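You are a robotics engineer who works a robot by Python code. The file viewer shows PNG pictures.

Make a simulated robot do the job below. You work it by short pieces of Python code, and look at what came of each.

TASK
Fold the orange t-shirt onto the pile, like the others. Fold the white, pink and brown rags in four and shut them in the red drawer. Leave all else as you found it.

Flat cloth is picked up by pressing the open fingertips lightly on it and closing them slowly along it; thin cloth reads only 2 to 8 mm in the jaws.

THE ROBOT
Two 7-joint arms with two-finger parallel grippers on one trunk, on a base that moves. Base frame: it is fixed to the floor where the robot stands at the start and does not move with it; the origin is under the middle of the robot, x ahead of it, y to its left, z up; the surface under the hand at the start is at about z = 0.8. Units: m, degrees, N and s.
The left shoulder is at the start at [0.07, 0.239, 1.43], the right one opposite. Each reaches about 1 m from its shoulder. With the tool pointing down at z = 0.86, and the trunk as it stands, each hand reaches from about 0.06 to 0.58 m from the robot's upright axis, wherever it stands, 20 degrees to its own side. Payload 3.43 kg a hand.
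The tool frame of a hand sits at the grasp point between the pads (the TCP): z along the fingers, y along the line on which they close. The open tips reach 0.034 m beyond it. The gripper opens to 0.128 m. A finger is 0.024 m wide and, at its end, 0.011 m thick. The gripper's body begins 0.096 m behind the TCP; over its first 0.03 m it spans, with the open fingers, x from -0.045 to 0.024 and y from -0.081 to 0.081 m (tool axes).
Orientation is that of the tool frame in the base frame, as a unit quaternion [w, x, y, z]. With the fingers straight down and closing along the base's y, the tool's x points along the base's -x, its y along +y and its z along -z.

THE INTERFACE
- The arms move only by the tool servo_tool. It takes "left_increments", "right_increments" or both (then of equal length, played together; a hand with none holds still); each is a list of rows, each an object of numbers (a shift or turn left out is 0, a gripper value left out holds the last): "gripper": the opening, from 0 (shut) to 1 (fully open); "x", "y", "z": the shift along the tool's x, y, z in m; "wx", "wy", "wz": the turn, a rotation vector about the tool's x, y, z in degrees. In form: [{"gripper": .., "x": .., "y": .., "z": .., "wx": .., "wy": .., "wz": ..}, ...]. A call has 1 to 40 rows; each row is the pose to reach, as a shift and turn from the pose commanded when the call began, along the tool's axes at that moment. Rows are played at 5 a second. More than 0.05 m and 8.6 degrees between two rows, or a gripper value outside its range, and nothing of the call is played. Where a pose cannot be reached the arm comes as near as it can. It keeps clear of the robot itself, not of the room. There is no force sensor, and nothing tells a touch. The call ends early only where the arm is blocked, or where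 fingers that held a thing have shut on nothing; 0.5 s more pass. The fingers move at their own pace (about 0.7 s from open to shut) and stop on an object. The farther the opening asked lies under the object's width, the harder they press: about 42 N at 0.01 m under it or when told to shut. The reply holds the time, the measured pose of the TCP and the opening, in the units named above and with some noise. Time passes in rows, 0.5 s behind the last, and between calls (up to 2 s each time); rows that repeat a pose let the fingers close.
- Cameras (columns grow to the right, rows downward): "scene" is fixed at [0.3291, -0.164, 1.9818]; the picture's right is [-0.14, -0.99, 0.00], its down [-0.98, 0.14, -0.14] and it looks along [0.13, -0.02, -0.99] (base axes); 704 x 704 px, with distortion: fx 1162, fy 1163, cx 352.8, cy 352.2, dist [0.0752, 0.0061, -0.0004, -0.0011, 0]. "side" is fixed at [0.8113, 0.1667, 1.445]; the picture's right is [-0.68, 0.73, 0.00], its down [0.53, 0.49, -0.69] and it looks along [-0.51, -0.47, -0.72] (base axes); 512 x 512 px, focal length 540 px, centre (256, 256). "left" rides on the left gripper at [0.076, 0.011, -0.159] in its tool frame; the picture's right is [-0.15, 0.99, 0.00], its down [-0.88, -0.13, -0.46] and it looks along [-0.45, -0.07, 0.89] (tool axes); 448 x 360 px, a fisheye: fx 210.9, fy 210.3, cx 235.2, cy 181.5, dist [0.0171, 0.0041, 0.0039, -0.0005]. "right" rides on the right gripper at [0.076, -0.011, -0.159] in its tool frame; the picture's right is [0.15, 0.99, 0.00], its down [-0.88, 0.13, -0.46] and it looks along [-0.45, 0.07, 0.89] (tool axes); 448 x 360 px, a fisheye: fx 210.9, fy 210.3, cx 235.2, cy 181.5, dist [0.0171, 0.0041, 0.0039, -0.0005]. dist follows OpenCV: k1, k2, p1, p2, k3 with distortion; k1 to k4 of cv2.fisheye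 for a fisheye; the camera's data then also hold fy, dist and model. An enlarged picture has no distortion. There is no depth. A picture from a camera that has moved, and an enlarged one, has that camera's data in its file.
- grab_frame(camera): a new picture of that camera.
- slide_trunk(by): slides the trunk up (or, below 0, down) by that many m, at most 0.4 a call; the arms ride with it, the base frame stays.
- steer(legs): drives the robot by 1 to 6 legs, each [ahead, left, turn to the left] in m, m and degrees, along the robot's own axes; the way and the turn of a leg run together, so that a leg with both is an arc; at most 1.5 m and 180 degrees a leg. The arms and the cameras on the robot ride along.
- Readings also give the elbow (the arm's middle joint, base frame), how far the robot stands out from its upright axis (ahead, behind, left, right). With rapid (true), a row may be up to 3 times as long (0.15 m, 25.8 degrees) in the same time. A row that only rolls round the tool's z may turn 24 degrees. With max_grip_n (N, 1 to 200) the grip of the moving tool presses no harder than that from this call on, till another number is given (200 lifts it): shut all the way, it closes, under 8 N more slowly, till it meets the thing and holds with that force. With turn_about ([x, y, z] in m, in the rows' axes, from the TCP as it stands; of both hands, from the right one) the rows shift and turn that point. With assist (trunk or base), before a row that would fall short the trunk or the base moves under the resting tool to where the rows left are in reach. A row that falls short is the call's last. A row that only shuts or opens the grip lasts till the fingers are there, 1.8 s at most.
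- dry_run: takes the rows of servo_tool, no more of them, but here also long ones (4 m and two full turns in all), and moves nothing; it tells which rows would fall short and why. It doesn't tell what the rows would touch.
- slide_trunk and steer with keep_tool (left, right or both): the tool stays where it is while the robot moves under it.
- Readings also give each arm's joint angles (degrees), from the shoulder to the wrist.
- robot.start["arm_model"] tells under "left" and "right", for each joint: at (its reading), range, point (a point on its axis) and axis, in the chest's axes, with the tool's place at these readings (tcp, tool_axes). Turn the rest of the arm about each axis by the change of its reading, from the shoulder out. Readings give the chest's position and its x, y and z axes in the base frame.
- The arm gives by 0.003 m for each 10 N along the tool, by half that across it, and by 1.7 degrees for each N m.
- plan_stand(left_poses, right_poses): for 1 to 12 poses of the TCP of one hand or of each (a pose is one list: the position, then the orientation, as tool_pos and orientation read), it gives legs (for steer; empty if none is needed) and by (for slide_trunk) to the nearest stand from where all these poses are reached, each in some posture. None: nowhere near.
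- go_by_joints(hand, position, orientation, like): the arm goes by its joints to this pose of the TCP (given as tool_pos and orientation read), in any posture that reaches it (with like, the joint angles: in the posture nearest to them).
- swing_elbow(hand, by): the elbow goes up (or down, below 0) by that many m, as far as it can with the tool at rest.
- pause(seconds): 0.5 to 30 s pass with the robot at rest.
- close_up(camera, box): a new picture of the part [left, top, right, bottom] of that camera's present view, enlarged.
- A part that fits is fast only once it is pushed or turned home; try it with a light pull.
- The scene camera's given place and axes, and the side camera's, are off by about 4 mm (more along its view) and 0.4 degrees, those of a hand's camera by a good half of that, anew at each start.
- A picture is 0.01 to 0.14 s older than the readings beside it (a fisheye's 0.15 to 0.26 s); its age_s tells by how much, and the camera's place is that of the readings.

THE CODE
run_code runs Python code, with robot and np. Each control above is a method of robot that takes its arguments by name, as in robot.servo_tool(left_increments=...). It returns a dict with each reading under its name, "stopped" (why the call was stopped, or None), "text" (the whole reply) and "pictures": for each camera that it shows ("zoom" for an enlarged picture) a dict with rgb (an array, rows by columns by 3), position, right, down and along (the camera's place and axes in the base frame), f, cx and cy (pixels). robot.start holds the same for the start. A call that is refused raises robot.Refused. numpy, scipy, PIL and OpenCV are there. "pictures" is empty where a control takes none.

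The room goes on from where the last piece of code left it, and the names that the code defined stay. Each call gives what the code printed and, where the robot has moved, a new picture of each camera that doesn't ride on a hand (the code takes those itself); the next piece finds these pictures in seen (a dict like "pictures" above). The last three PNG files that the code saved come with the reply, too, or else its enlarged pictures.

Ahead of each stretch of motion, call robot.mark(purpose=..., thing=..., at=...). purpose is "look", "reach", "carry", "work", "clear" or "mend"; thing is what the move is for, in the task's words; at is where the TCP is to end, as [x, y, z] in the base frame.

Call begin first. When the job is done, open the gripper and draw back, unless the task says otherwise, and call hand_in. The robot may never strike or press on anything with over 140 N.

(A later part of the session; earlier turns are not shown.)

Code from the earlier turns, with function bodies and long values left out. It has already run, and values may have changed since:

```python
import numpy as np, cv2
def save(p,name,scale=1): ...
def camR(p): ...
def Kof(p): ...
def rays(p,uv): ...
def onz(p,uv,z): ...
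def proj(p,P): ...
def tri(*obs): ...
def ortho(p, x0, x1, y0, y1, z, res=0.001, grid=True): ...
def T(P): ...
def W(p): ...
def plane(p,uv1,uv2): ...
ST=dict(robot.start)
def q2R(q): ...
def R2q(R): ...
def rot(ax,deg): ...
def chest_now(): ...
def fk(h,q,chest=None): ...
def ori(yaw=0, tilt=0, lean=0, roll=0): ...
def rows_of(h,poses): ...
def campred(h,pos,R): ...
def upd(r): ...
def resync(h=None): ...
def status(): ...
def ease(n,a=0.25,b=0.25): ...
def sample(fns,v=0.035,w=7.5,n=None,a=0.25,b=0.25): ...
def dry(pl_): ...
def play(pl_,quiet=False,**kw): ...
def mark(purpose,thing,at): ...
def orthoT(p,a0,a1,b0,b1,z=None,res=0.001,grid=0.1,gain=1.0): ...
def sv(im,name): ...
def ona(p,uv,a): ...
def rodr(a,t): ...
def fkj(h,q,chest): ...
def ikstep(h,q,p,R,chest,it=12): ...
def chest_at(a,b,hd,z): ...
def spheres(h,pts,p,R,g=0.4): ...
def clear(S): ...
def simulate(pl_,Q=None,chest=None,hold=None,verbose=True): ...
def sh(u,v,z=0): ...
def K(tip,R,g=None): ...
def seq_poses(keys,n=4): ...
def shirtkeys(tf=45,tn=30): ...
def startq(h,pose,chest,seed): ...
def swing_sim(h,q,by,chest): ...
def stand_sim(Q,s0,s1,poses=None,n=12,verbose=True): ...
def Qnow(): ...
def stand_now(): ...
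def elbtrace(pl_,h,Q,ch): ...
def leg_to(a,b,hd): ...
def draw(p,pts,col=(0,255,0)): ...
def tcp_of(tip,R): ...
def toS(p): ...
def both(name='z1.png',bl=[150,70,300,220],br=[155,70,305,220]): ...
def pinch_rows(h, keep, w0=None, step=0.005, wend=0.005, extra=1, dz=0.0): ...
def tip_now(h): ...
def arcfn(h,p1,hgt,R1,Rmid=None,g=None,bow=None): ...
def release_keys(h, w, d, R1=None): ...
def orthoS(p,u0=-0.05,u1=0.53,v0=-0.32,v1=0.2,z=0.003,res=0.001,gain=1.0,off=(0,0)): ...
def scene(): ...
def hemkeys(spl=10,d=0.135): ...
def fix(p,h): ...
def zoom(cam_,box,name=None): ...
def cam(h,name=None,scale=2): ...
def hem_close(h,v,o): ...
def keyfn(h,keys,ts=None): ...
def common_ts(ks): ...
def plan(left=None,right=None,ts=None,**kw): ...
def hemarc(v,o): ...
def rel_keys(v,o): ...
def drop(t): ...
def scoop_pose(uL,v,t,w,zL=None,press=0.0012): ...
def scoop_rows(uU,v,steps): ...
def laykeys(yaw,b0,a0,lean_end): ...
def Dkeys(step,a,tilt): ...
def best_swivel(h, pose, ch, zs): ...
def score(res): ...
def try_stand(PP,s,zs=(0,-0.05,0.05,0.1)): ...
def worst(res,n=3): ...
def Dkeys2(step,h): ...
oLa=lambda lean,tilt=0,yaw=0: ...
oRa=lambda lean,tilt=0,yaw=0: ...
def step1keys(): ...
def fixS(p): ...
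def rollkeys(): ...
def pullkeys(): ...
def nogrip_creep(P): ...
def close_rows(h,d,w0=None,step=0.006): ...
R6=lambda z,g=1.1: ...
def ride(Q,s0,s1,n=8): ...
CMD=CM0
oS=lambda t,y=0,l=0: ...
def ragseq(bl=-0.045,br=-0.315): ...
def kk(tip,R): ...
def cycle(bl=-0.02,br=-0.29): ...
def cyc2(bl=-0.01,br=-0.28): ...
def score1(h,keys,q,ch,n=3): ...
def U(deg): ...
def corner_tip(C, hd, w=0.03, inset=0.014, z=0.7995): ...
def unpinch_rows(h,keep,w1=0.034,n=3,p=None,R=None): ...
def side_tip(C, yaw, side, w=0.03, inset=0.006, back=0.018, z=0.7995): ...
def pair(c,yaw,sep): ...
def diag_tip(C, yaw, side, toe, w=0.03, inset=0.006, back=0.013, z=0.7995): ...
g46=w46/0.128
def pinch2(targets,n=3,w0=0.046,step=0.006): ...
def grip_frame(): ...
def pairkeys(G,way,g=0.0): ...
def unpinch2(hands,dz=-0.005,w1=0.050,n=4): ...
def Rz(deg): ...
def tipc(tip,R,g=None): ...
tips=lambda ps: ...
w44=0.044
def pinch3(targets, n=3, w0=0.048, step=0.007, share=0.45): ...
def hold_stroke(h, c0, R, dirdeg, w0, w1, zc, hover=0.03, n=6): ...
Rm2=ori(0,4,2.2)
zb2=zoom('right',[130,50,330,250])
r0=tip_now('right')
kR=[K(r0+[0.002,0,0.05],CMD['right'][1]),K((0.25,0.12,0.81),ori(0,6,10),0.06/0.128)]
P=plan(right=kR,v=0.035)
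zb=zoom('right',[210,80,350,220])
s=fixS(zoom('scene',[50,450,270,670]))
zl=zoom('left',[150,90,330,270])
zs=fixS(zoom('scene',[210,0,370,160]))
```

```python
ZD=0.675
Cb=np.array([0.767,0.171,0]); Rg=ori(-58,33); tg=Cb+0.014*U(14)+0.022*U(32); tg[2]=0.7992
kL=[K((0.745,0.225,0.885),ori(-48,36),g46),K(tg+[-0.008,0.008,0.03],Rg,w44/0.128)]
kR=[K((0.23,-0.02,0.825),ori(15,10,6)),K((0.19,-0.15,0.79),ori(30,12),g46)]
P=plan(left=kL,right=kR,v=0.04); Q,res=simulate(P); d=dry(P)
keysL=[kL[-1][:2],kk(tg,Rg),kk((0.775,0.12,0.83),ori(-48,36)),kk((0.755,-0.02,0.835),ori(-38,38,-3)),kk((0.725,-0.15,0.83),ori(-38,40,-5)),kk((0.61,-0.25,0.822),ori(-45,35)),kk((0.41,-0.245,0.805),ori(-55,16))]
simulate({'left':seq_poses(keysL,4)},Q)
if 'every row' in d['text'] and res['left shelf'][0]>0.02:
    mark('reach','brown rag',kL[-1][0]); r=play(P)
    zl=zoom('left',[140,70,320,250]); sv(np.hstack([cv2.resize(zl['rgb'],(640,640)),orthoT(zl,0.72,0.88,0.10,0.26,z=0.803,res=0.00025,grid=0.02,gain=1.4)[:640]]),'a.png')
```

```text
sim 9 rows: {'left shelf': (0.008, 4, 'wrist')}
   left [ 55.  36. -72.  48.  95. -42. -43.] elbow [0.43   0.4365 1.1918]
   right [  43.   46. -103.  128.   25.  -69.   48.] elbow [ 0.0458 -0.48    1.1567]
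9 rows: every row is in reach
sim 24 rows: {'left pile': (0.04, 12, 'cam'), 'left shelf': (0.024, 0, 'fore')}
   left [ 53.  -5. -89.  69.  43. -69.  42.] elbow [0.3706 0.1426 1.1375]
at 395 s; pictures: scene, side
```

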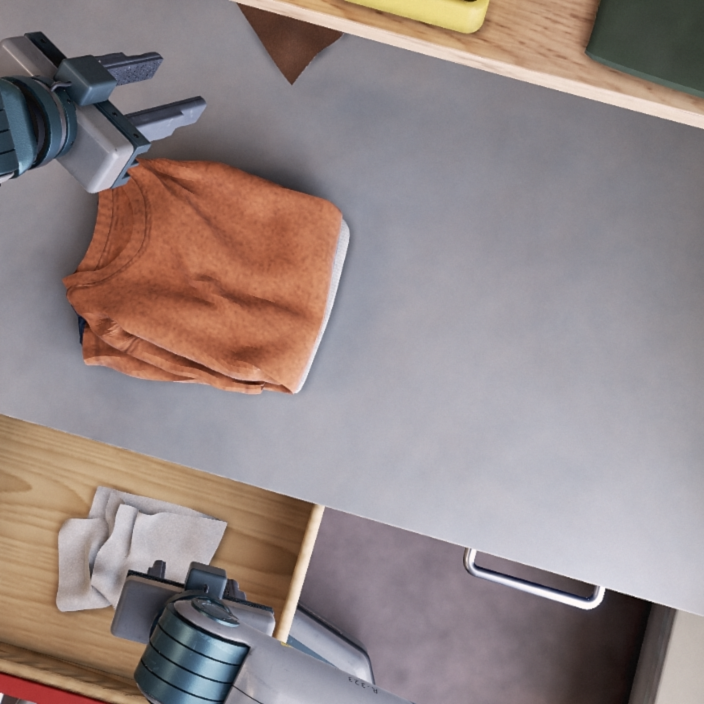

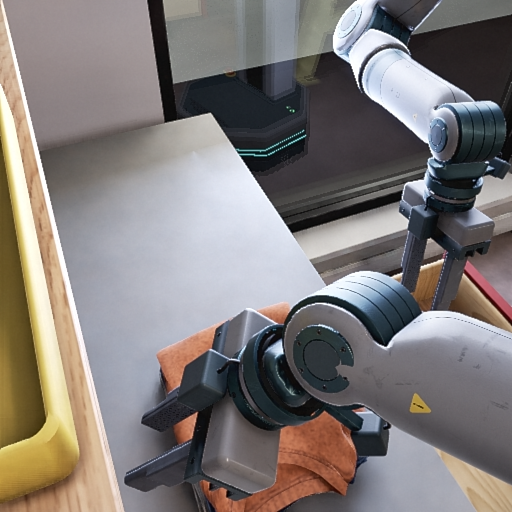

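```python
Rg=ori(-55,34); tg=Cb+0.014*U(14)+0.022*U(35); tg[2]=0.7992
kL=[K((0.72,0.24,0.868),ori(-38,43),g46),K(tg+[-0.012,0.012,0.024],ori(-53,39),w44/0.128)]
P=plan(left=kL,right=kR,v=0.04,ts=[0.5,1]); Q,res=simulate(P); d=dry(P)
keysL=[kL[-1][:2],kk(tg,Rg),kk((0.775,0.12,0.825),ori(-45,38)),kk((0.755,-0.02,0.835),ori(-38,38,-3))]
simulate({'left':seq_poses(keysL,4)},Q)
if 'every row' in d['text'] and res['left shelf'][0]>0.025 and res['left pile'][0]>0.012:
    mark('reach','brown rag',kL[-1][0]); r=play(P)
    zl=zoom('left',[140,70,320,250]); sv(np.hstack([cv2.resize(zl['rgb'],(640,640)),orthoT(zl,0.72,0.88,0.10,0.26,z=0.803,res=0.00025,grid=0.02,gain=1.4)[:640]]),'a.png')
```

```text
sim 9 rows: {'left pile': (0.044, 7, 'cam'), 'left shelf': (0.045, 8, 'fore')}
   left [ 55.  40. -79.  54. 101. -30. -39.] elbow [0.4197 0.4669 1.1944]
   right [  43.   46. -103.  128.   25.  -69.   48.] elbow [ 0.0457 -0.48    1.1567]
9 rows: every row is in reach
sim 12 rows: {'left pile': (0.034, 7, 'cam'), 'left shelf': (0.043, 3, 'fore')}
   left [ 61.  23. -91.  60.  52. -32.  36.] elbow [0.4517 0.3358 1.1957]
t 398.3 stopped None robot [-0.069   0.0982] -17.6 chest z 1.3936
  left tcp [0.7775 0.2093 0.8577] cmd [0.7789 0.2093 0.8565] rerr 0.2 w 0.0455 elb [0.4131 0.4674 1.192 ] [53.0, 40.7, -76.3, 55.7, 98.2, -30.3, -38.2]
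  right tcp [ 0.193  -0.1483  0.8254] cmd [ 0.1932 -0.1482  0.8255] rerr 0.1 w 0.047 elb [ 0.0478 -0.4815  1.152 ] [43.2, 45.0, -103.0, 127.9, 24.8, -70.2, 48.3]
at 398 s; pictures: scene, side, a.png
```

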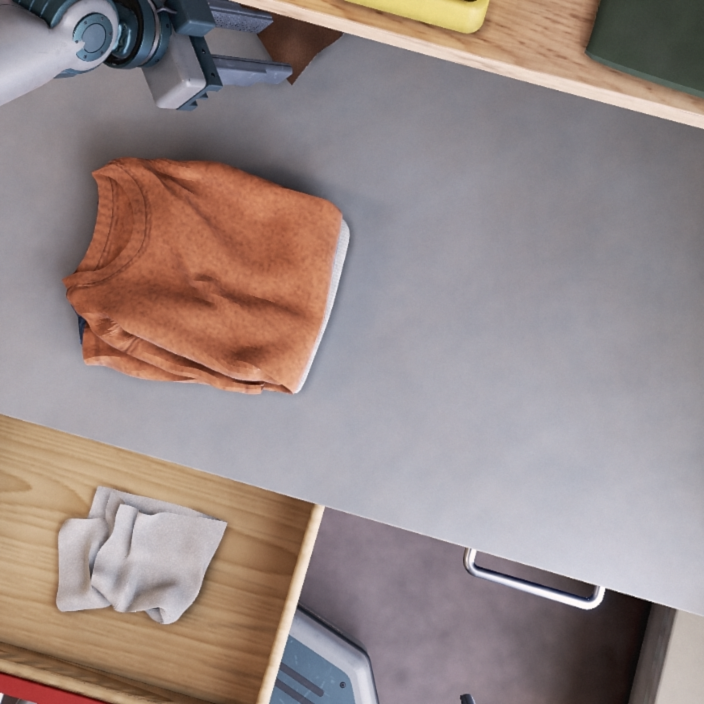

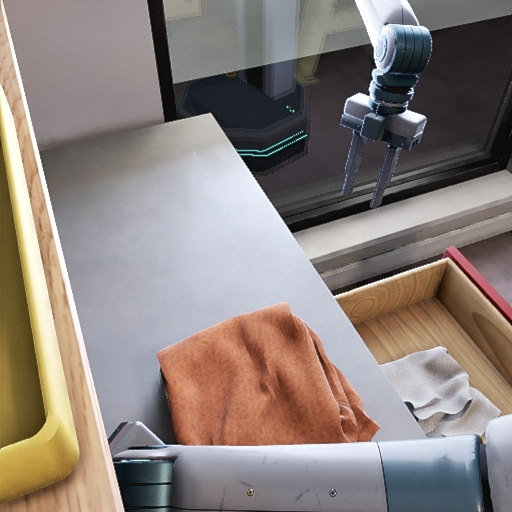

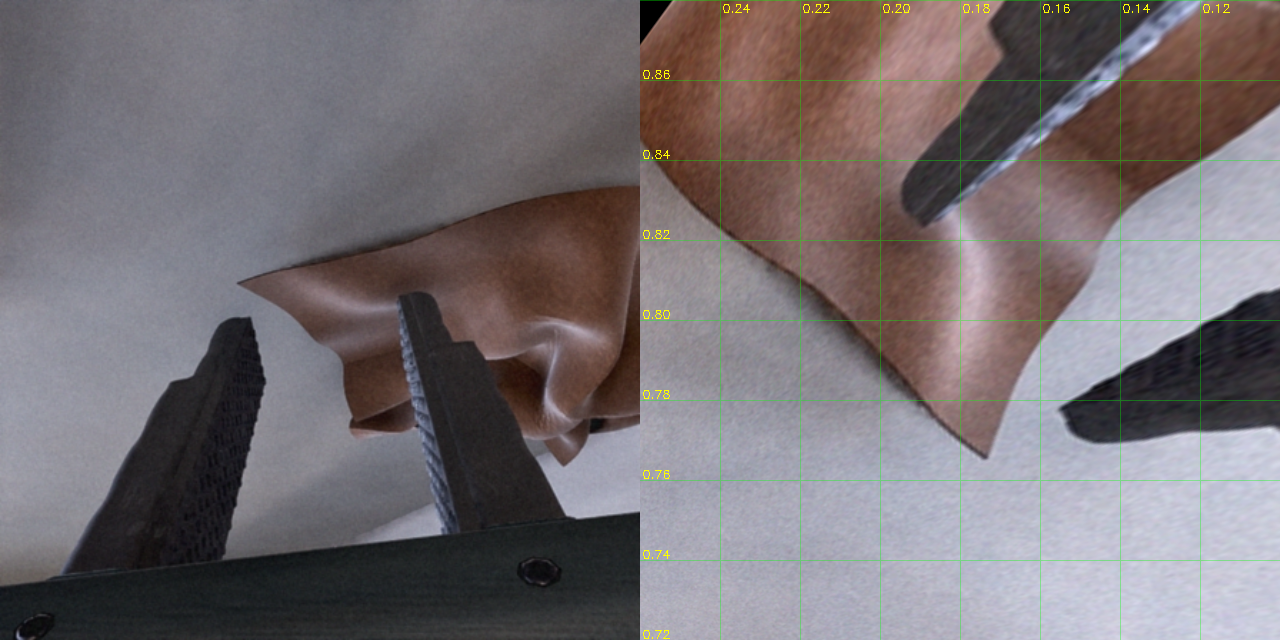

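```python
Cb=np.array([0.765,0.173,0]); tg=Cb+0.018*U(20)+0.022*U(35); tg[2]=0.799
P=pinch3({'left':(tg,Rg,U(35))},n=3,w0=0.044,step=0.006,share=0.7); Q,res=simulate(P)
mark('reach','brown rag',tcp_of(tg,Rg)); r=play(P)
zl=zoom('left',[160,80,320,240]); sv(cv2.resize(np.clip(zl['rgb']*1.4,0,255).astype(np.uint8),(640,640)),'a.png')
```

```text
sim 11 rows: {'left pile': (0.045, 0, 'body'), 'left shelf': (0.037, 10, 'fore')}
   left [ 56.  30. -73.  33. 104. -40. -54.] elbow [0.4359 0.3923 1.1818]
t 400.7 stopped None robot [-0.0689  0.0982] -17.6 chest z 1.3936
  left tcp [0.8051 0.2076 0.8361] cmd [0.806  0.2081 0.8345] rerr 0.3 w 0.0019 elb [0.4334 0.3976 1.183 ] [55.1, 31.1, -72.5, 35.9, 102.6, -39.5, -52.4]
  right tcp [ 0.1928 -0.1484  0.8254] cmd [ 0.1932 -0.1482  0.8255] rerr 0.1 w 0.047 elb [ 0.0487 -0.4811  1.152 ] [43.2, 45.0, -103.0, 127.9, 24.8, -70.2, 48.3]
at 401 s; pictures: scene, side, a.png
```

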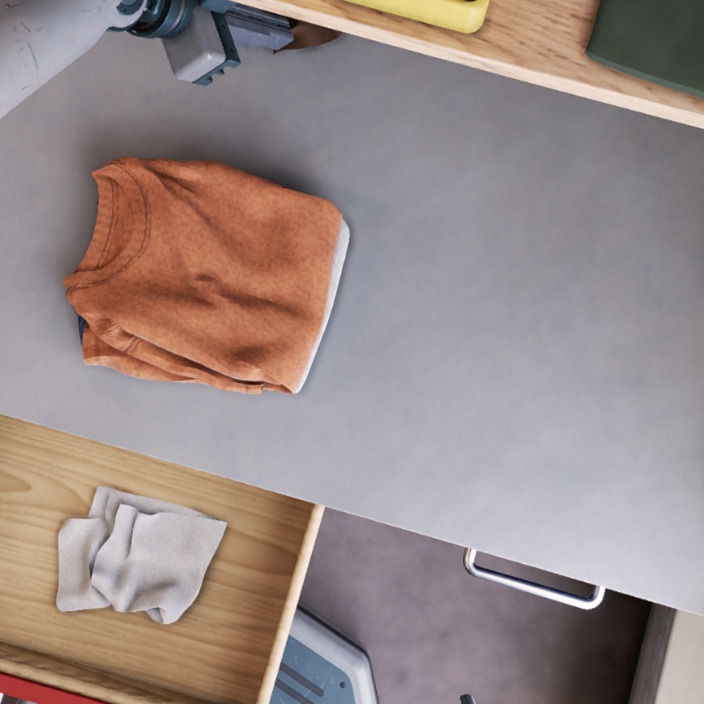

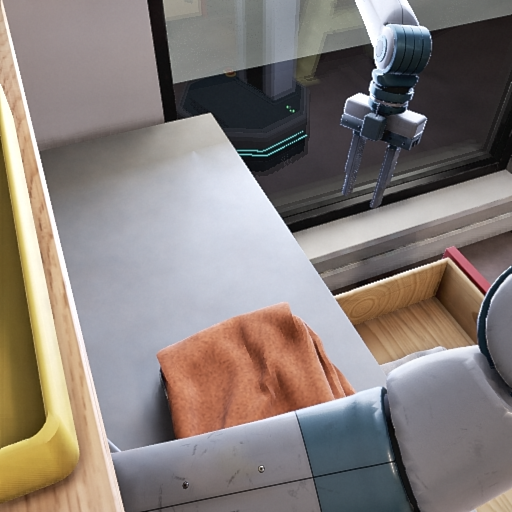

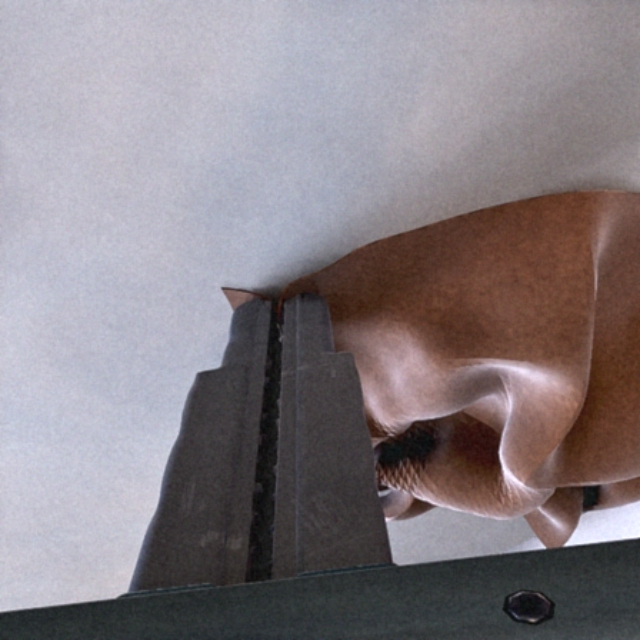

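```python
kL=[K((0.775,0.175,0.828),ori(-53,37),0.0),K((0.735,0.07,0.842),ori(-45,37)),K((0.725,-0.05,0.838),ori(-38,38,-3)),K((0.705,-0.17,0.83),ori(-38,40,-5))]
P=plan(left=kL,v=0.03); Q,res=simulate(P); d=dry(P)
if 'every row' in d['text'] and res['left shelf'][0]>0.025 and res['left pile'][0]>0.015:
    mark('carry','brown rag',kL[-1][0]); r=play(P); lc=cam('left','c.png')
    s=fixS(scene()); sv(np.hstack([orthoT(p,0.5,1.0,-0.25,0.35,z=0.803,res=0.001,grid=0.1) for p in (s,lc)]),'a.png')
```

```text
sim 19 rows: {'left pile': (0.045, 3, 'cam'), 'left shelf': (0.037, 2, 'fore')}
   left [ 56.   7. -81.  51.  39. -36.  41.] elbow [0.4189 0.2215 1.1589]
19 rows: every row is in reach
t 405.5 stopped None robot [-0.0689  0.0982] -17.6 chest z 1.3936
  left tcp [ 0.6942 -0.1607  0.8644] cmd [ 0.6962 -0.1595  0.863 ] rerr 0.4 w 0.0019 elb [0.4178 0.2219 1.158 ] [56.0, 7.2, -80.3, 52.5, 37.7, -37.2, 41.1]
  right tcp [ 0.1924 -0.1489  0.8254] cmd [ 0.1932 -0.1482  0.8255] rerr 0.1 w 0.047 elb [ 0.0487 -0.4811  1.152 ] [43.1, 45.0, -103.0, 128.0, 24.7, -70.3, 48.3]
at 406 s; pictures: scene, side, c.png, a.png
```

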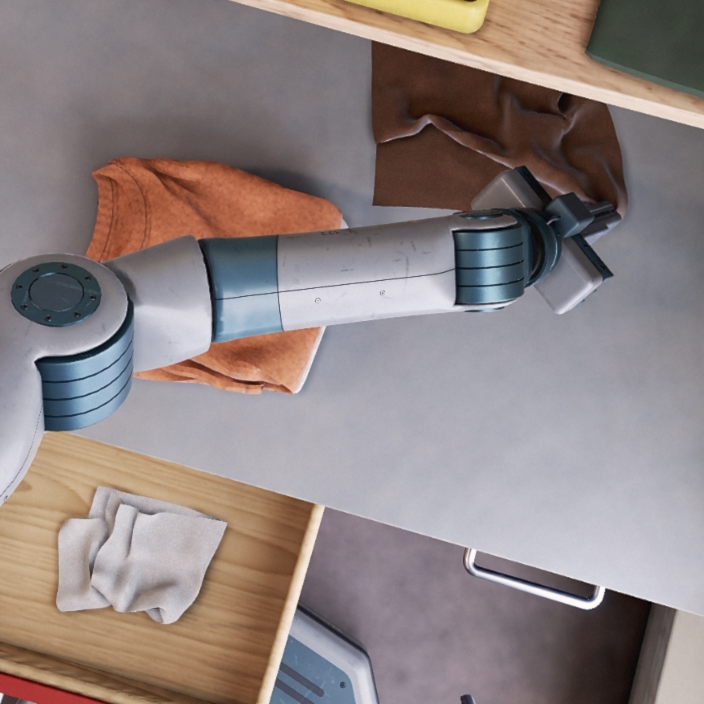

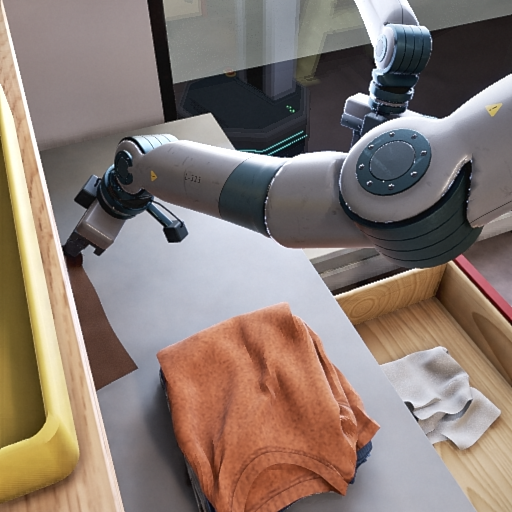

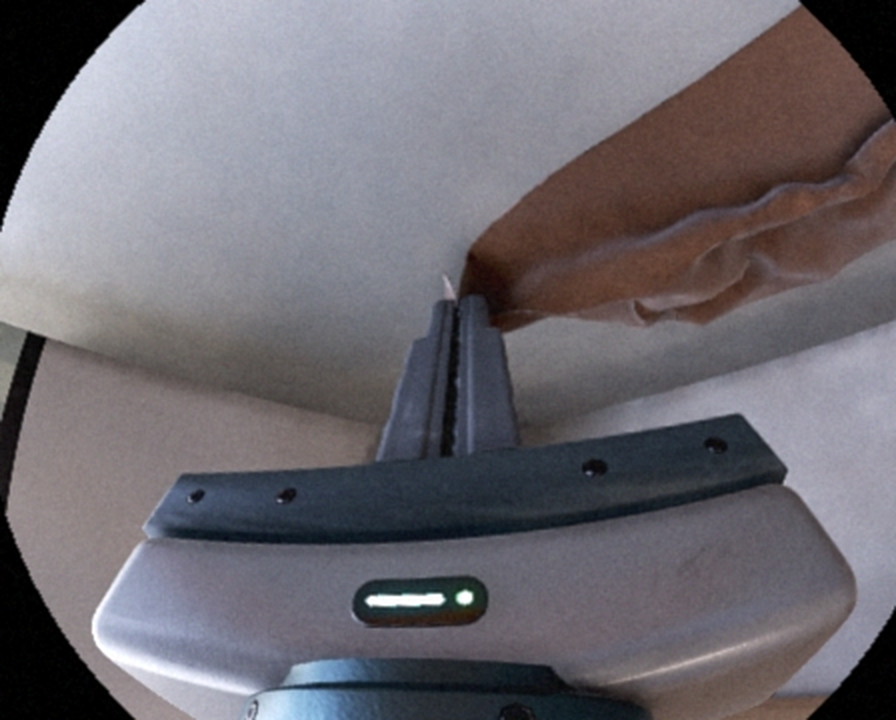

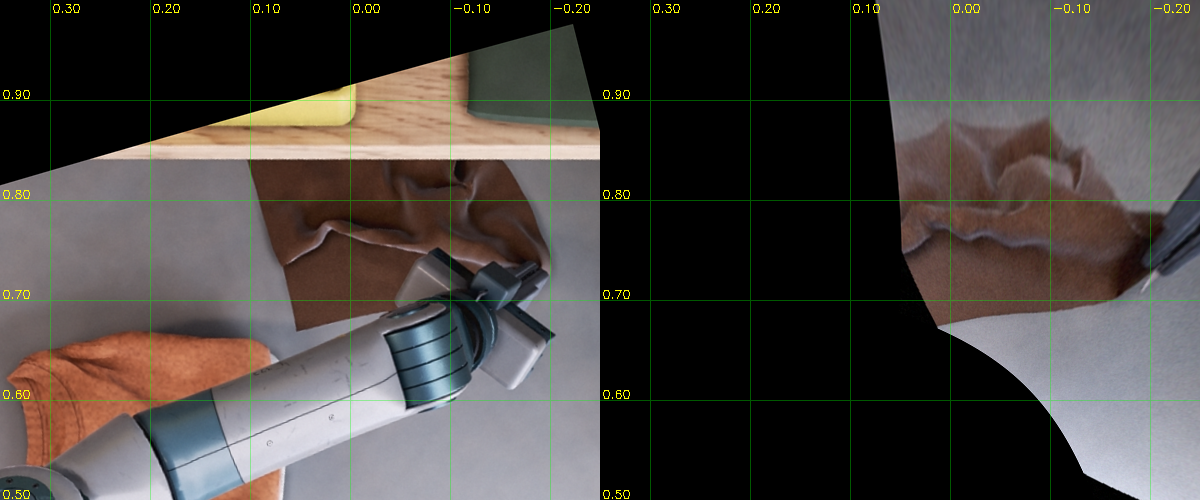

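```python
kL=[K((0.675,-0.225,0.826),ori(-42,39,-4),0.0),K((0.56,-0.265,0.818),ori(-50,30)),K((0.41,-0.245,0.806),ori(-60,17))]
P=plan(left=kL,v=0.032,b=0.35)
Q,res=simulate(P); d=dry(P)
if 'every row' in d['text'] and res['arms'][0]>0.015:
    mark('carry','brown rag',kL[-1][0]); r=play(P)
    s=fixS(scene()); zd=zoom('side',[40,130,270,340],'b.png')
    sv(np.hstack([orthoT(p,0.33,0.83,-0.42,0.03,z=0.803,res=0.0007,grid=0.05,gain=1.4) for p in (s,zd)]),'a.png')
```

```text
sim 15 rows: {}
   left [ 54.  -4. -91.  71.  45. -67.  39.] elbow [0.3807 0.148  1.1447]
15 rows: every row is in reach
t 409.1 stopped None robot [-0.0689  0.0982] -17.6 chest z 1.3932
  left tcp [ 0.408  -0.2456  0.8424] cmd [ 0.4103 -0.2455  0.8417] rerr 0.2 w 0.0019 elb [0.3818 0.1456 1.148 ] [54.9, -3.9, -92.5, 71.6, 44.9, -66.3, 40.1]
  right tcp [ 0.1924 -0.1489  0.8254] cmd [ 0.1932 -0.1482  0.8255] rerr 0.1 w 0.047 elb [ 0.0487 -0.4811  1.151 ] [43.2, 44.9, -103.0, 128.0, 24.8, -70.4, 48.4]
at 409 s; pictures: scene, side, b.png, a.png
```

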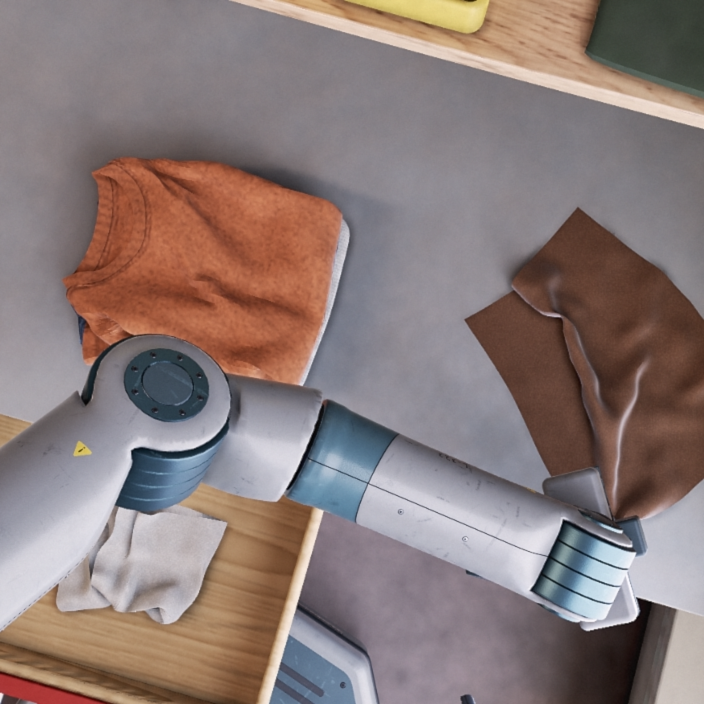

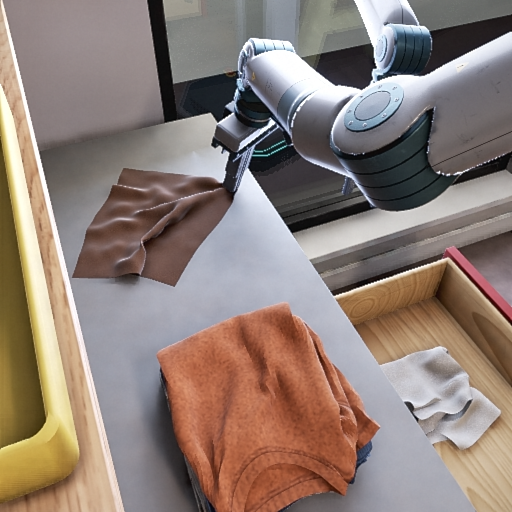

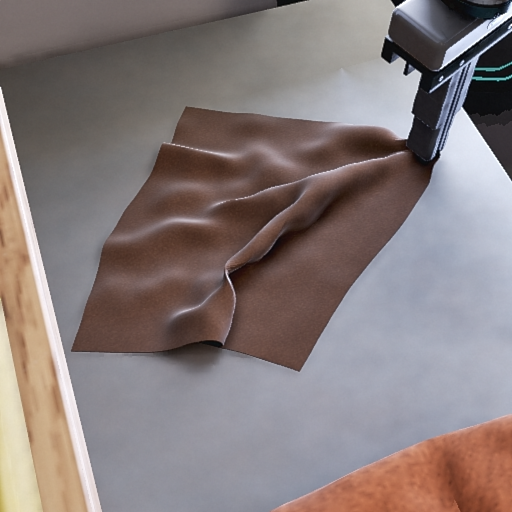

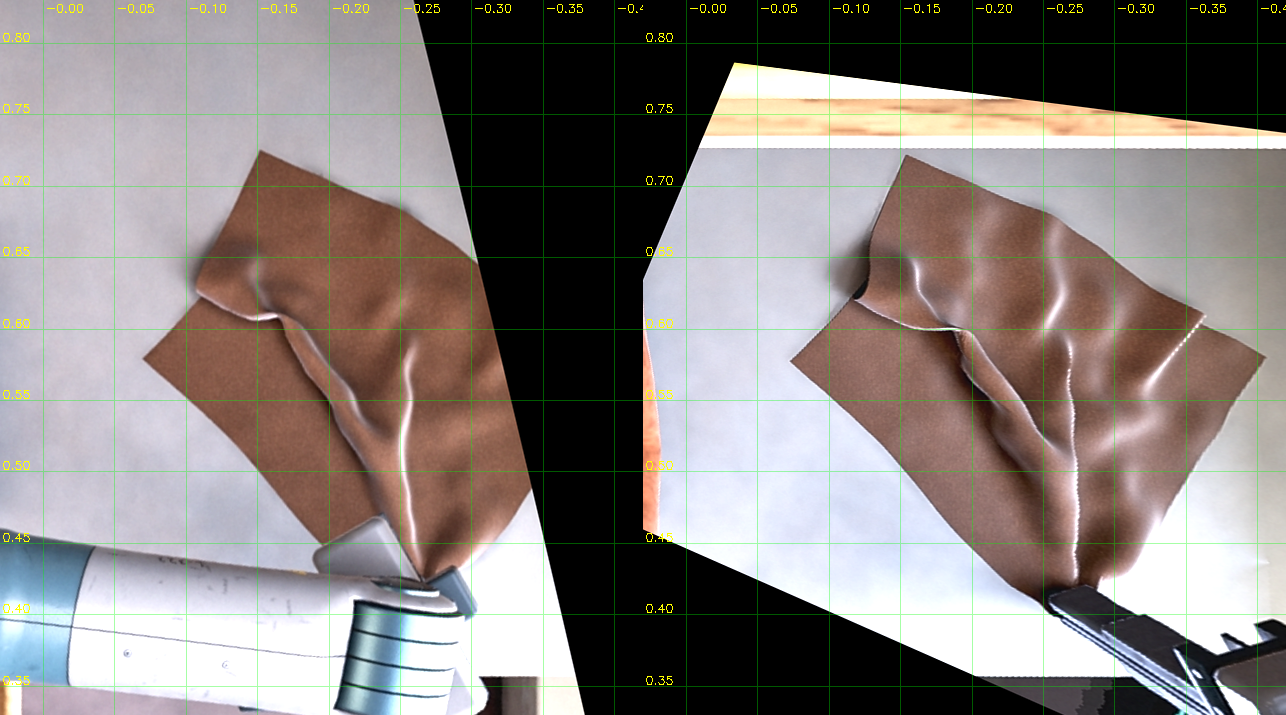

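```python
p_,R_=CMD['left']; p_=p_+np.array([0,0,-0.0062])
rr=unpinch_rows('left',U(30),0.044,3,p_,R_)
P={'left':[(p_,R_,0.0)]+[(q,R_,g) for (q,_,_),g in zip(rr+[rr[-1]],[0.0]+[x[2] for x in rr])]}
P['left'][-1]=(P['left'][-1][0]+np.array([0,0,0.001]),)+P['left'][-1][1:]
mark('clear','brown rag',T(P['left'][-1][0])); r=play(P,quiet=True)
C2=np.array([0.723,-0.151]); C3=np.array([0.583,-0.403])
RL2=ori(-60,30); RR2=ori(14,18)
def ctip(C,diag,clo,w=0.044,inset=0.017,z=0.7991):
    p=np.array([C[0],C[1],0])+inset*U(diag)+w/2*U(clo); p[2]=z; return p
tL2=ctip(C2,201.5,210); tR2=ctip(C3,103,104); l0=tip_now('left')
kL=[K(l0+[0.004,0.003,0.045],CMD['left'][1]),K((0.54,-0.18,0.875),ori(-60,24)),K((0.64,-0.16,0.86),ori(-60,30)),K(tL2+[-0.008,0.008,0.028],ori(-60,32),w44/0.128)]
kR=[K(tip_now('right'),CMD['right'][1]),K((0.29,-0.23,0.845),ori(24,14)),K((0.46,-0.32,0.87),ori(18,17)),K(tR2+[-0.005,0,0.035],RR2,w44/0.128)]
P=plan(left=kL,right=kR,ts=[0.14,0.45,0.74,1],v=0.044,w=8)
Q,res=simulate(P); d=dry(P)
if 'every row' in d['text'] and res['arms'][0]>0.015 and res['right glass'][0]>0.01 and res['right wall'][0]>0.02 and res['left shelf'][0]>0.025:
    mark('reach','brown rag',kL[-1][0]); r=play(P)
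    za,zb=both('z1.png',[130,60,320,250],[140,60,330,250])
```

```text
sim 21 rows: {'right glass': (0.02, 10, 'up')}
   left [ 59.   7. -83.  48.  65. -40.   0.] elbow [0.4302 0.2199 1.1781]
   right [ 64.  33. -91.  65.  75. -50.   4.] elbow [ 0.19   -0.4437  1.2301]
21 rows: every row is in reach
t 415.6 stopped None robot [-0.0689  0.0982] -17.6 chest z 1.3934
  left tcp [ 0.6745 -0.1535  0.8627] cmd [ 0.6758 -0.1527  0.8618] rerr 0.4 w 0.0444 elb [0.4317 0.2227 1.179 ] [59.4, 7.9, -82.8, 50.4, 62.5, -41.0, 2.6]
  right tcp [ 0.5674 -0.3655  0.8709] cmd [ 0.5688 -0.3651  0.8698] rerr 0.2 w 0.044 elb [ 0.1871 -0.4476  1.231 ] [64.4, 33.1, -90.3, 65.8, 74.0, -50.2, 4.9]
at 416 s; pictures: scene, side, z1.png
```

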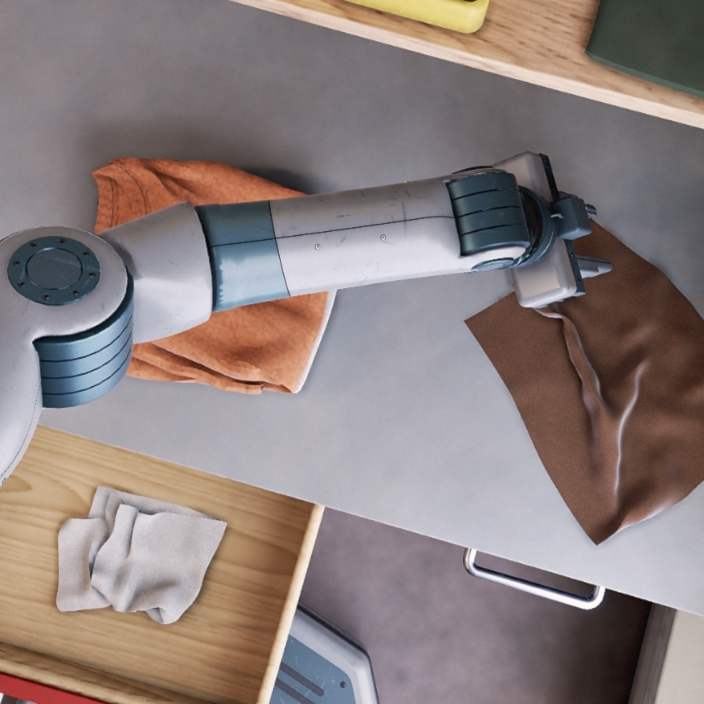

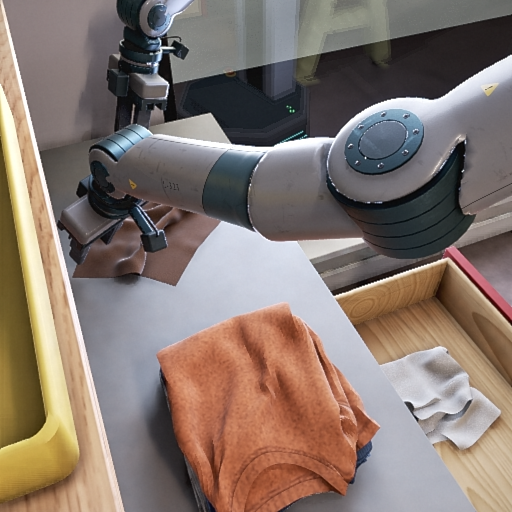

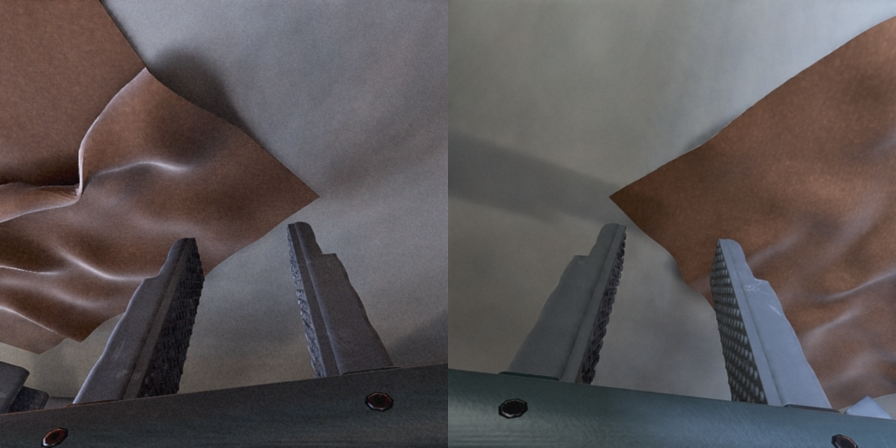

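```python
C2n=T(onz(za,[[319,197]],0.802))[0]; C3n=T(onz(zb,[[609-448,197]],0.802))[0]; print(C2n,C3n)
assert np.linalg.norm(C2n[:2]-C2)<0.012 and np.linalg.norm(C3n[:2]-C3)<0.012
tL2=ctip(C2n,201.5,210,w=0.042); tR2=ctip(C3n,103,104,w=0.042)
P=pinch3({'left':(tL2,RL2,U(210)),'right':(tR2,RR2,U(104))},n=3,w0=0.042,step=0.006,share=0.8); Q,res=simulate(P)
mark('reach','brown rag',tcp_of(tL2,RL2)); r=play(P)
za,zb=both('z1.png',[130,60,320,250],[140,60,330,250])
```

```text
[ 0.7205 -0.1488  0.802 ] [ 0.583  -0.3989  0.802 ]
sim 11 rows: {}
   left [ 58.   2. -83.  40.  67. -40.  -4.] elbow [0.4178 0.1854 1.1708]
   right [ 62.  30. -91.  62.  73. -47.   5.] elbow [ 0.198  -0.426   1.2098]
t 418.1 stopped None robot [-0.069   0.0982] -17.6 chest z 1.3933
  left tcp [ 0.6686 -0.1675  0.8365] cmd [ 0.6693 -0.1669  0.8352] rerr 0.2 w 0.0019 elb [0.4163 0.1884 1.171 ] [58.1, 2.9, -82.2, 41.5, 64.5, -39.9, -2.1]
  right tcp [ 0.5704 -0.3478  0.8377] cmd [ 0.5703 -0.3468  0.836 ] rerr 0.1 w 0.0019 elb [ 0.1961 -0.4261  1.21  ] [61.7, 29.7, -90.1, 61.9, 71.9, -48.1, 5.2]
at 418 s; pictures: scene, side, z1.png
```

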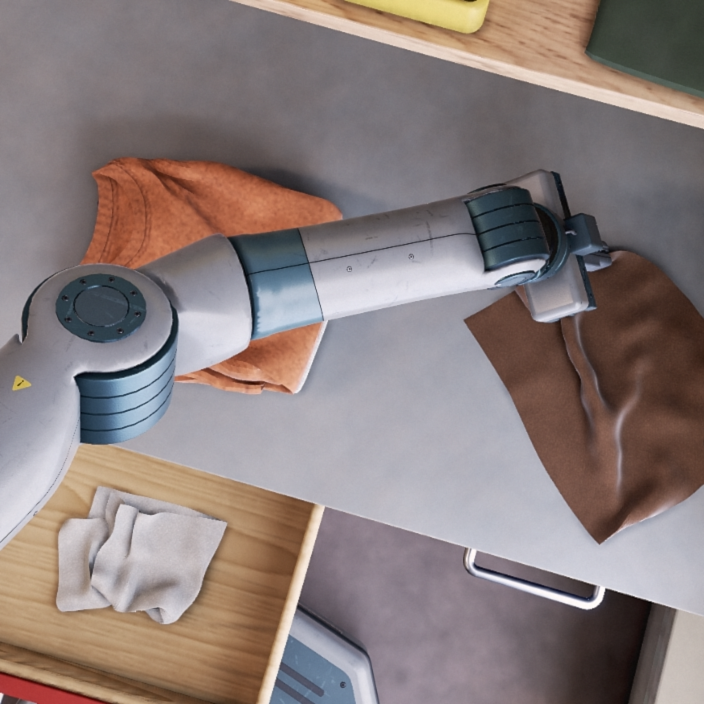

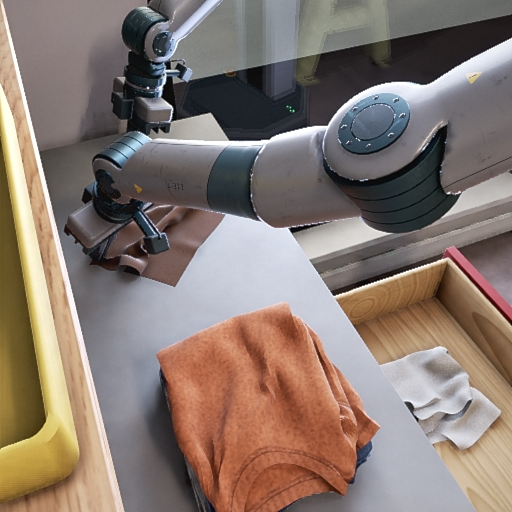

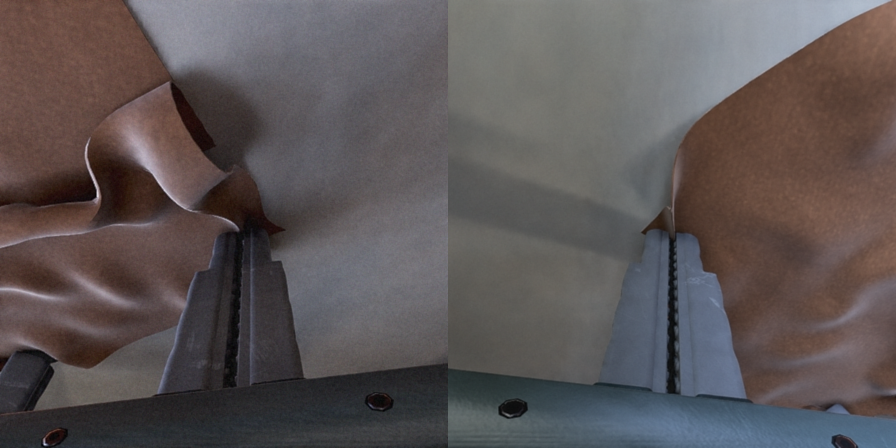

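```python
G=grip_frame(); print(G['y'],G['sep'],G['c']); sp=0.218
way1=[((0.595,-0.245,0.87),-23,10,0.212),((0.595,-0.225,0.975),-12,24,sp),((0.65,-0.21,1.05),-3,32,sp)]
ks=pairkeys(G,way1); P=plan(**ks,v=0.033,b=0.4); Q,res=simulate(P)
assert res['left shelf'][0]>0.025 and res['right glass'][0]>0.0 and res['left ik'][0]>-0.002
mark('work','brown rag',ks['left'][-1][0]); r=play(P)
lc=cam('left'); rc=cam('right'); sv(cv2.resize(np.hstack([lc['rgb'],rc['rgb']]),None,fx=1.7,fy=1.7,interpolation=cv2.INTER_CUBIC),'h.png')
```

```text
-30.62225278051985 0.20154671081745265 [ 0.6217 -0.2601  0.8003]
sim 13 rows: {'right glass': (0.027, 8, 'up')}
   left [ 58.  20. -79. 103.   2. -81.  61.] elbow [0.4435 0.3134 1.1787]
   right [ 76.  43. -91.  90.  59. -36.  -3.] elbow [ 0.1554 -0.5013  1.3097]
t 421.9 stopped None robot [-0.0689  0.0982] -17.6 chest z 1.3947
  left tcp [ 0.6302 -0.0962  1.0777] cmd [ 0.6319 -0.0962  1.0762] rerr 0.2 w 0.0019 elb [0.44   0.3119 1.178 ] [57.5, 19.8, -78.2, 103.2, 1.9, -81.5, 60.0]
  right tcp [ 0.6247 -0.3177  1.0805] cmd [ 0.6254 -0.3179  1.0803] rerr 0.2 w 0.0019 elb [ 0.1543 -0.5017  1.311 ] [75.6, 43.0, -90.4, 90.8, 58.0, -36.5, -2.0]
at 423 s; pictures: scene, side, h.png
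```

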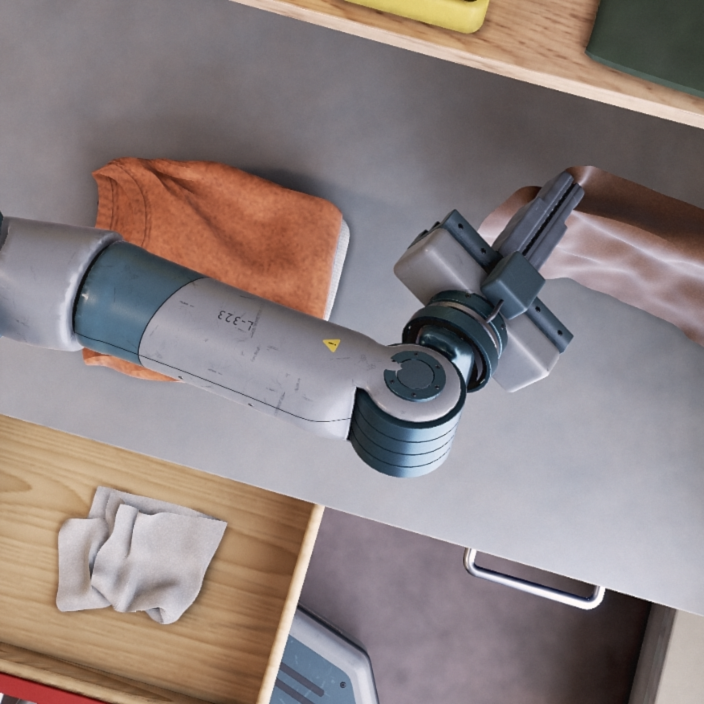

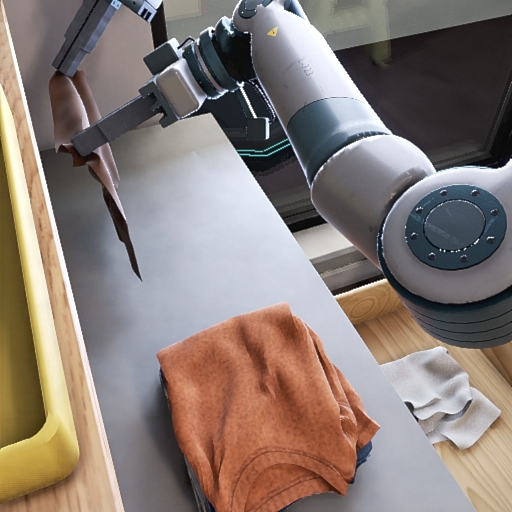

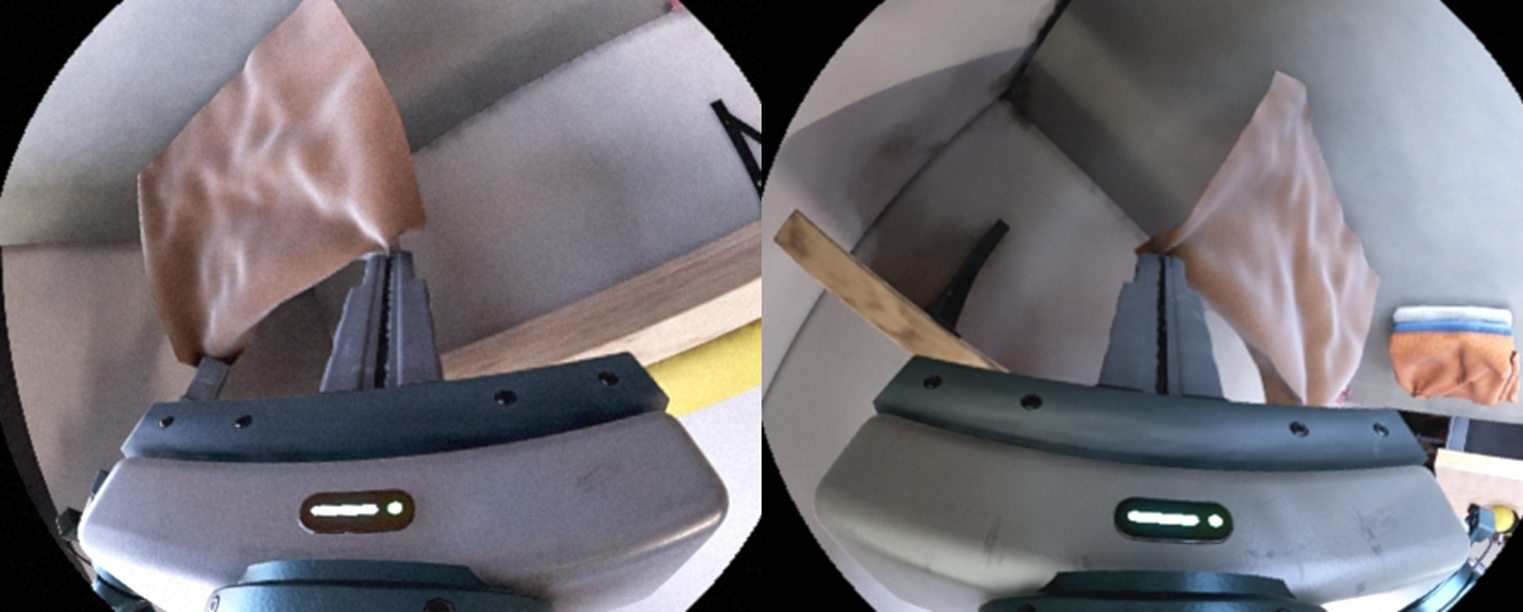

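```python
X,e=tri((seen['side'],(141,281)),(rc,((1379-762)/1.7,277/1.7))); zbot=T(X)[2]; print('left bottom',T(X),e)
X,e=tri((lc,(138/1.7,175/1.7)),(rc,((1277-762)/1.7,70/1.7))); print('right bottom',T(X),e)
z0=1.05-(np.clip(zbot,0.81,0.86)-0.803); print(z0)
way2=[((0.68,-0.21,z0+0.002),-2,30,sp),((0.62,-0.208,z0-0.03),-2,26,sp),((0.53,-0.205,0.915),-2,18,sp),((0.43,-0.2,0.858),-2,9,sp)]
ks=pairkeys(G,way2); P=plan(**ks,v=0.03,b=0.35); Q,res=simulate(P)
assert res['left shelf'][0]>0.022 and res['right glass'][0]>0.0 and res['left ik'][0]>-0.002
mark('work','brown rag',ks['left'][-1][0]); r=play(P)
s=fixS(scene()); zd=zoom('side',[70,130,290,320])
sv(np.hstack([orthoT(p,0.36,0.72,-0.40,0.0,z=0.803,res=0.0006,grid=0.05,gain=1.3) for p in (s,zd)]),'a.png')
```

```text
left bottom [ 0.6266 -0.0591  0.8527] [0.00039136279706003833, 0.0003913627970601171]
right bottom [ 0.621  -0.3304  0.8306] [0.008433863165987404, 0.008433863165987399]
1.0002687566382742
sim 17 rows: {'right shelf': (0.043, 3, 'body'), 'right glass': (0.014, 16, 'up')}
   left [ 39.  16. -83. 108.   3. -88.  70.] elbow [0.3498 0.3116 1.0674]
   right [  64.   52. -100.  102.   59.  -40.    1.] elbow [ 0.0792 -0.5263  1.2624]
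t 427.4 stopped None robot [-0.0689  0.0982] -17.6 chest z 1.3942
  left tcp [ 0.4204 -0.0873  0.8928] cmd [ 0.422  -0.087   0.8915] rerr 0.2 w 0.0019 elb [0.3481 0.3091 1.068 ] [38.7, 15.6, -83.2, 108.5, 3.1, -88.3, 70.1]
  right tcp [ 0.4199 -0.3084  0.8931] cmd [ 0.4206 -0.3088  0.8933] rerr 0.4 w 0.0019 elb [ 0.0799 -0.5263  1.263 ] [64.3, 51.3, -100.0, 102.3, 58.3, -40.3, 1.4]
at 428 s; pictures: scene, side, a.png
```

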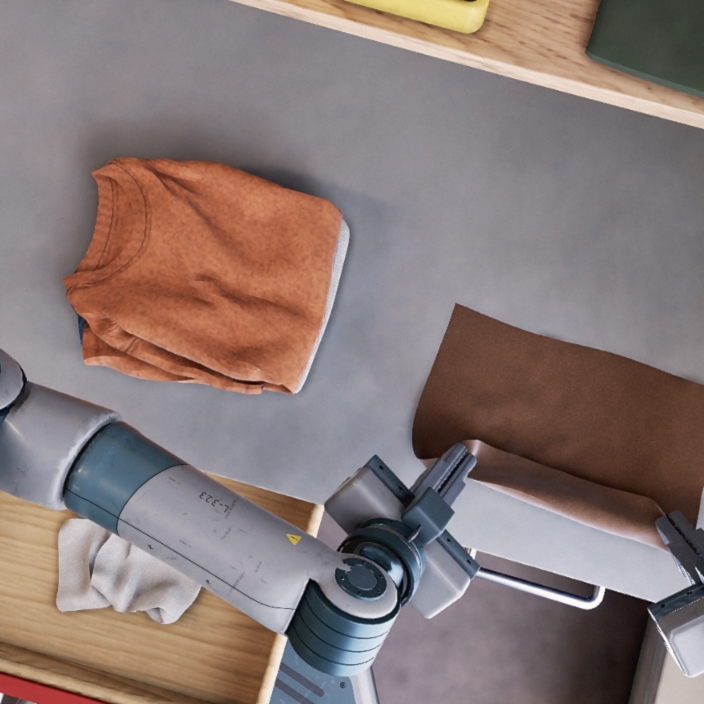

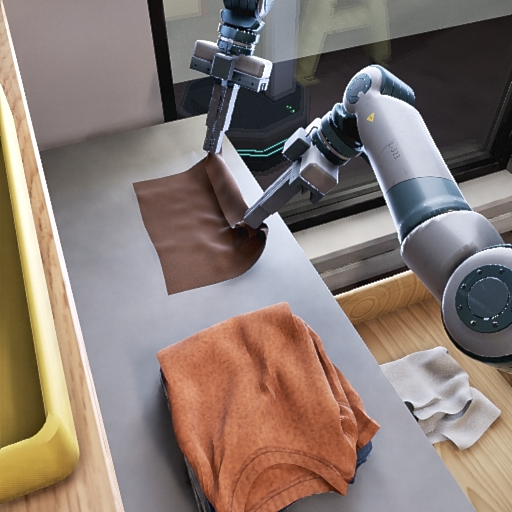

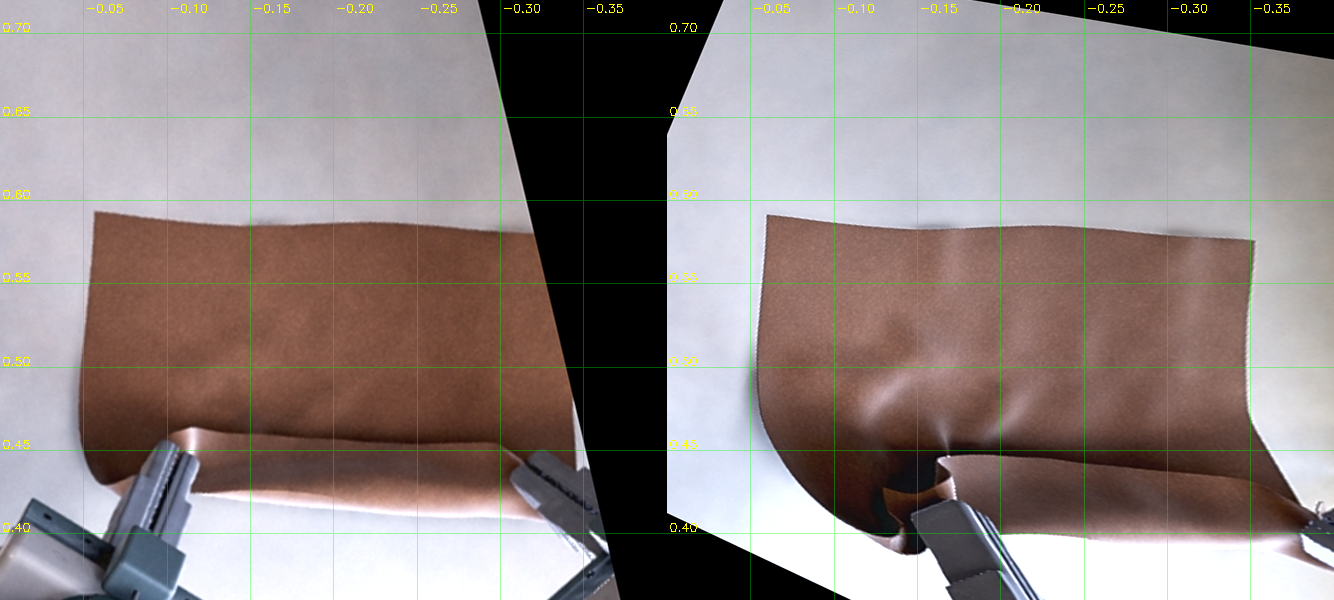

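```python
way3=[((0.485,-0.201,0.862),-2.5,7,sp),((0.535,-0.202,0.848),-2.7,5,sp),((0.553,-0.202,0.828),-2.7,3,0.216),((0.538,-0.202,0.8035),-2.7,0,0.214)]
ks=pairkeys(G,way3); P=plan(**ks,v=0.02,b=0.4); Q,res=simulate(P)
mark('work','brown rag',ks['left'][-1][0]); r=play(P)
za,zb=both('z1.png',[110,40,330,260],[130,40,350,260]); s=fixS(scene())
sv(np.hstack([orthoT(za,0.42,0.62,-0.20,-0.0,z=0.804,res=0.0004,grid=0.02,gain=1.3),orthoT(zb,0.42,0.62,-0.39,-0.19,z=0.804,res=0.0004,grid=0.02,gain=1.3),orthoT(s,0.42,0.62,-0.32,-0.12,z=0.804,res=0.0004,grid=0.02,gain=1.3)]),'a.png')
```

```text
sim 12 rows: {'right glass': (0.015, 0, 'up')}
   left [ 44.  16. -78.  86.  21. -68.  59.] elbow [0.3803 0.3047 1.0972]
   right [ 65.  32. -99.  68.  86. -45. -24.] elbow [ 0.1921 -0.442   1.2311]
t 431.0 stopped None robot [-0.0689  0.0982] -17.6 chest z 1.3933
  left tcp [ 0.5359 -0.0909  0.8396] cmd [ 0.5367 -0.0911  0.8384] rerr 0.3 w 0.0019 elb [0.3797 0.3046 1.097 ] [44.1, 16.3, -77.8, 87.1, 20.5, -67.9, 59.5]
  right tcp [ 0.5317 -0.3085  0.8393] cmd [ 0.5329 -0.3089  0.8392] rerr 0.2 w 0.0019 elb [ 0.189  -0.4446  1.23  ] [65.1, 32.6, -98.7, 68.9, 84.3, -44.9, -22.7]
at 431 s; pictures: scene, side, z1.png, a.png
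```

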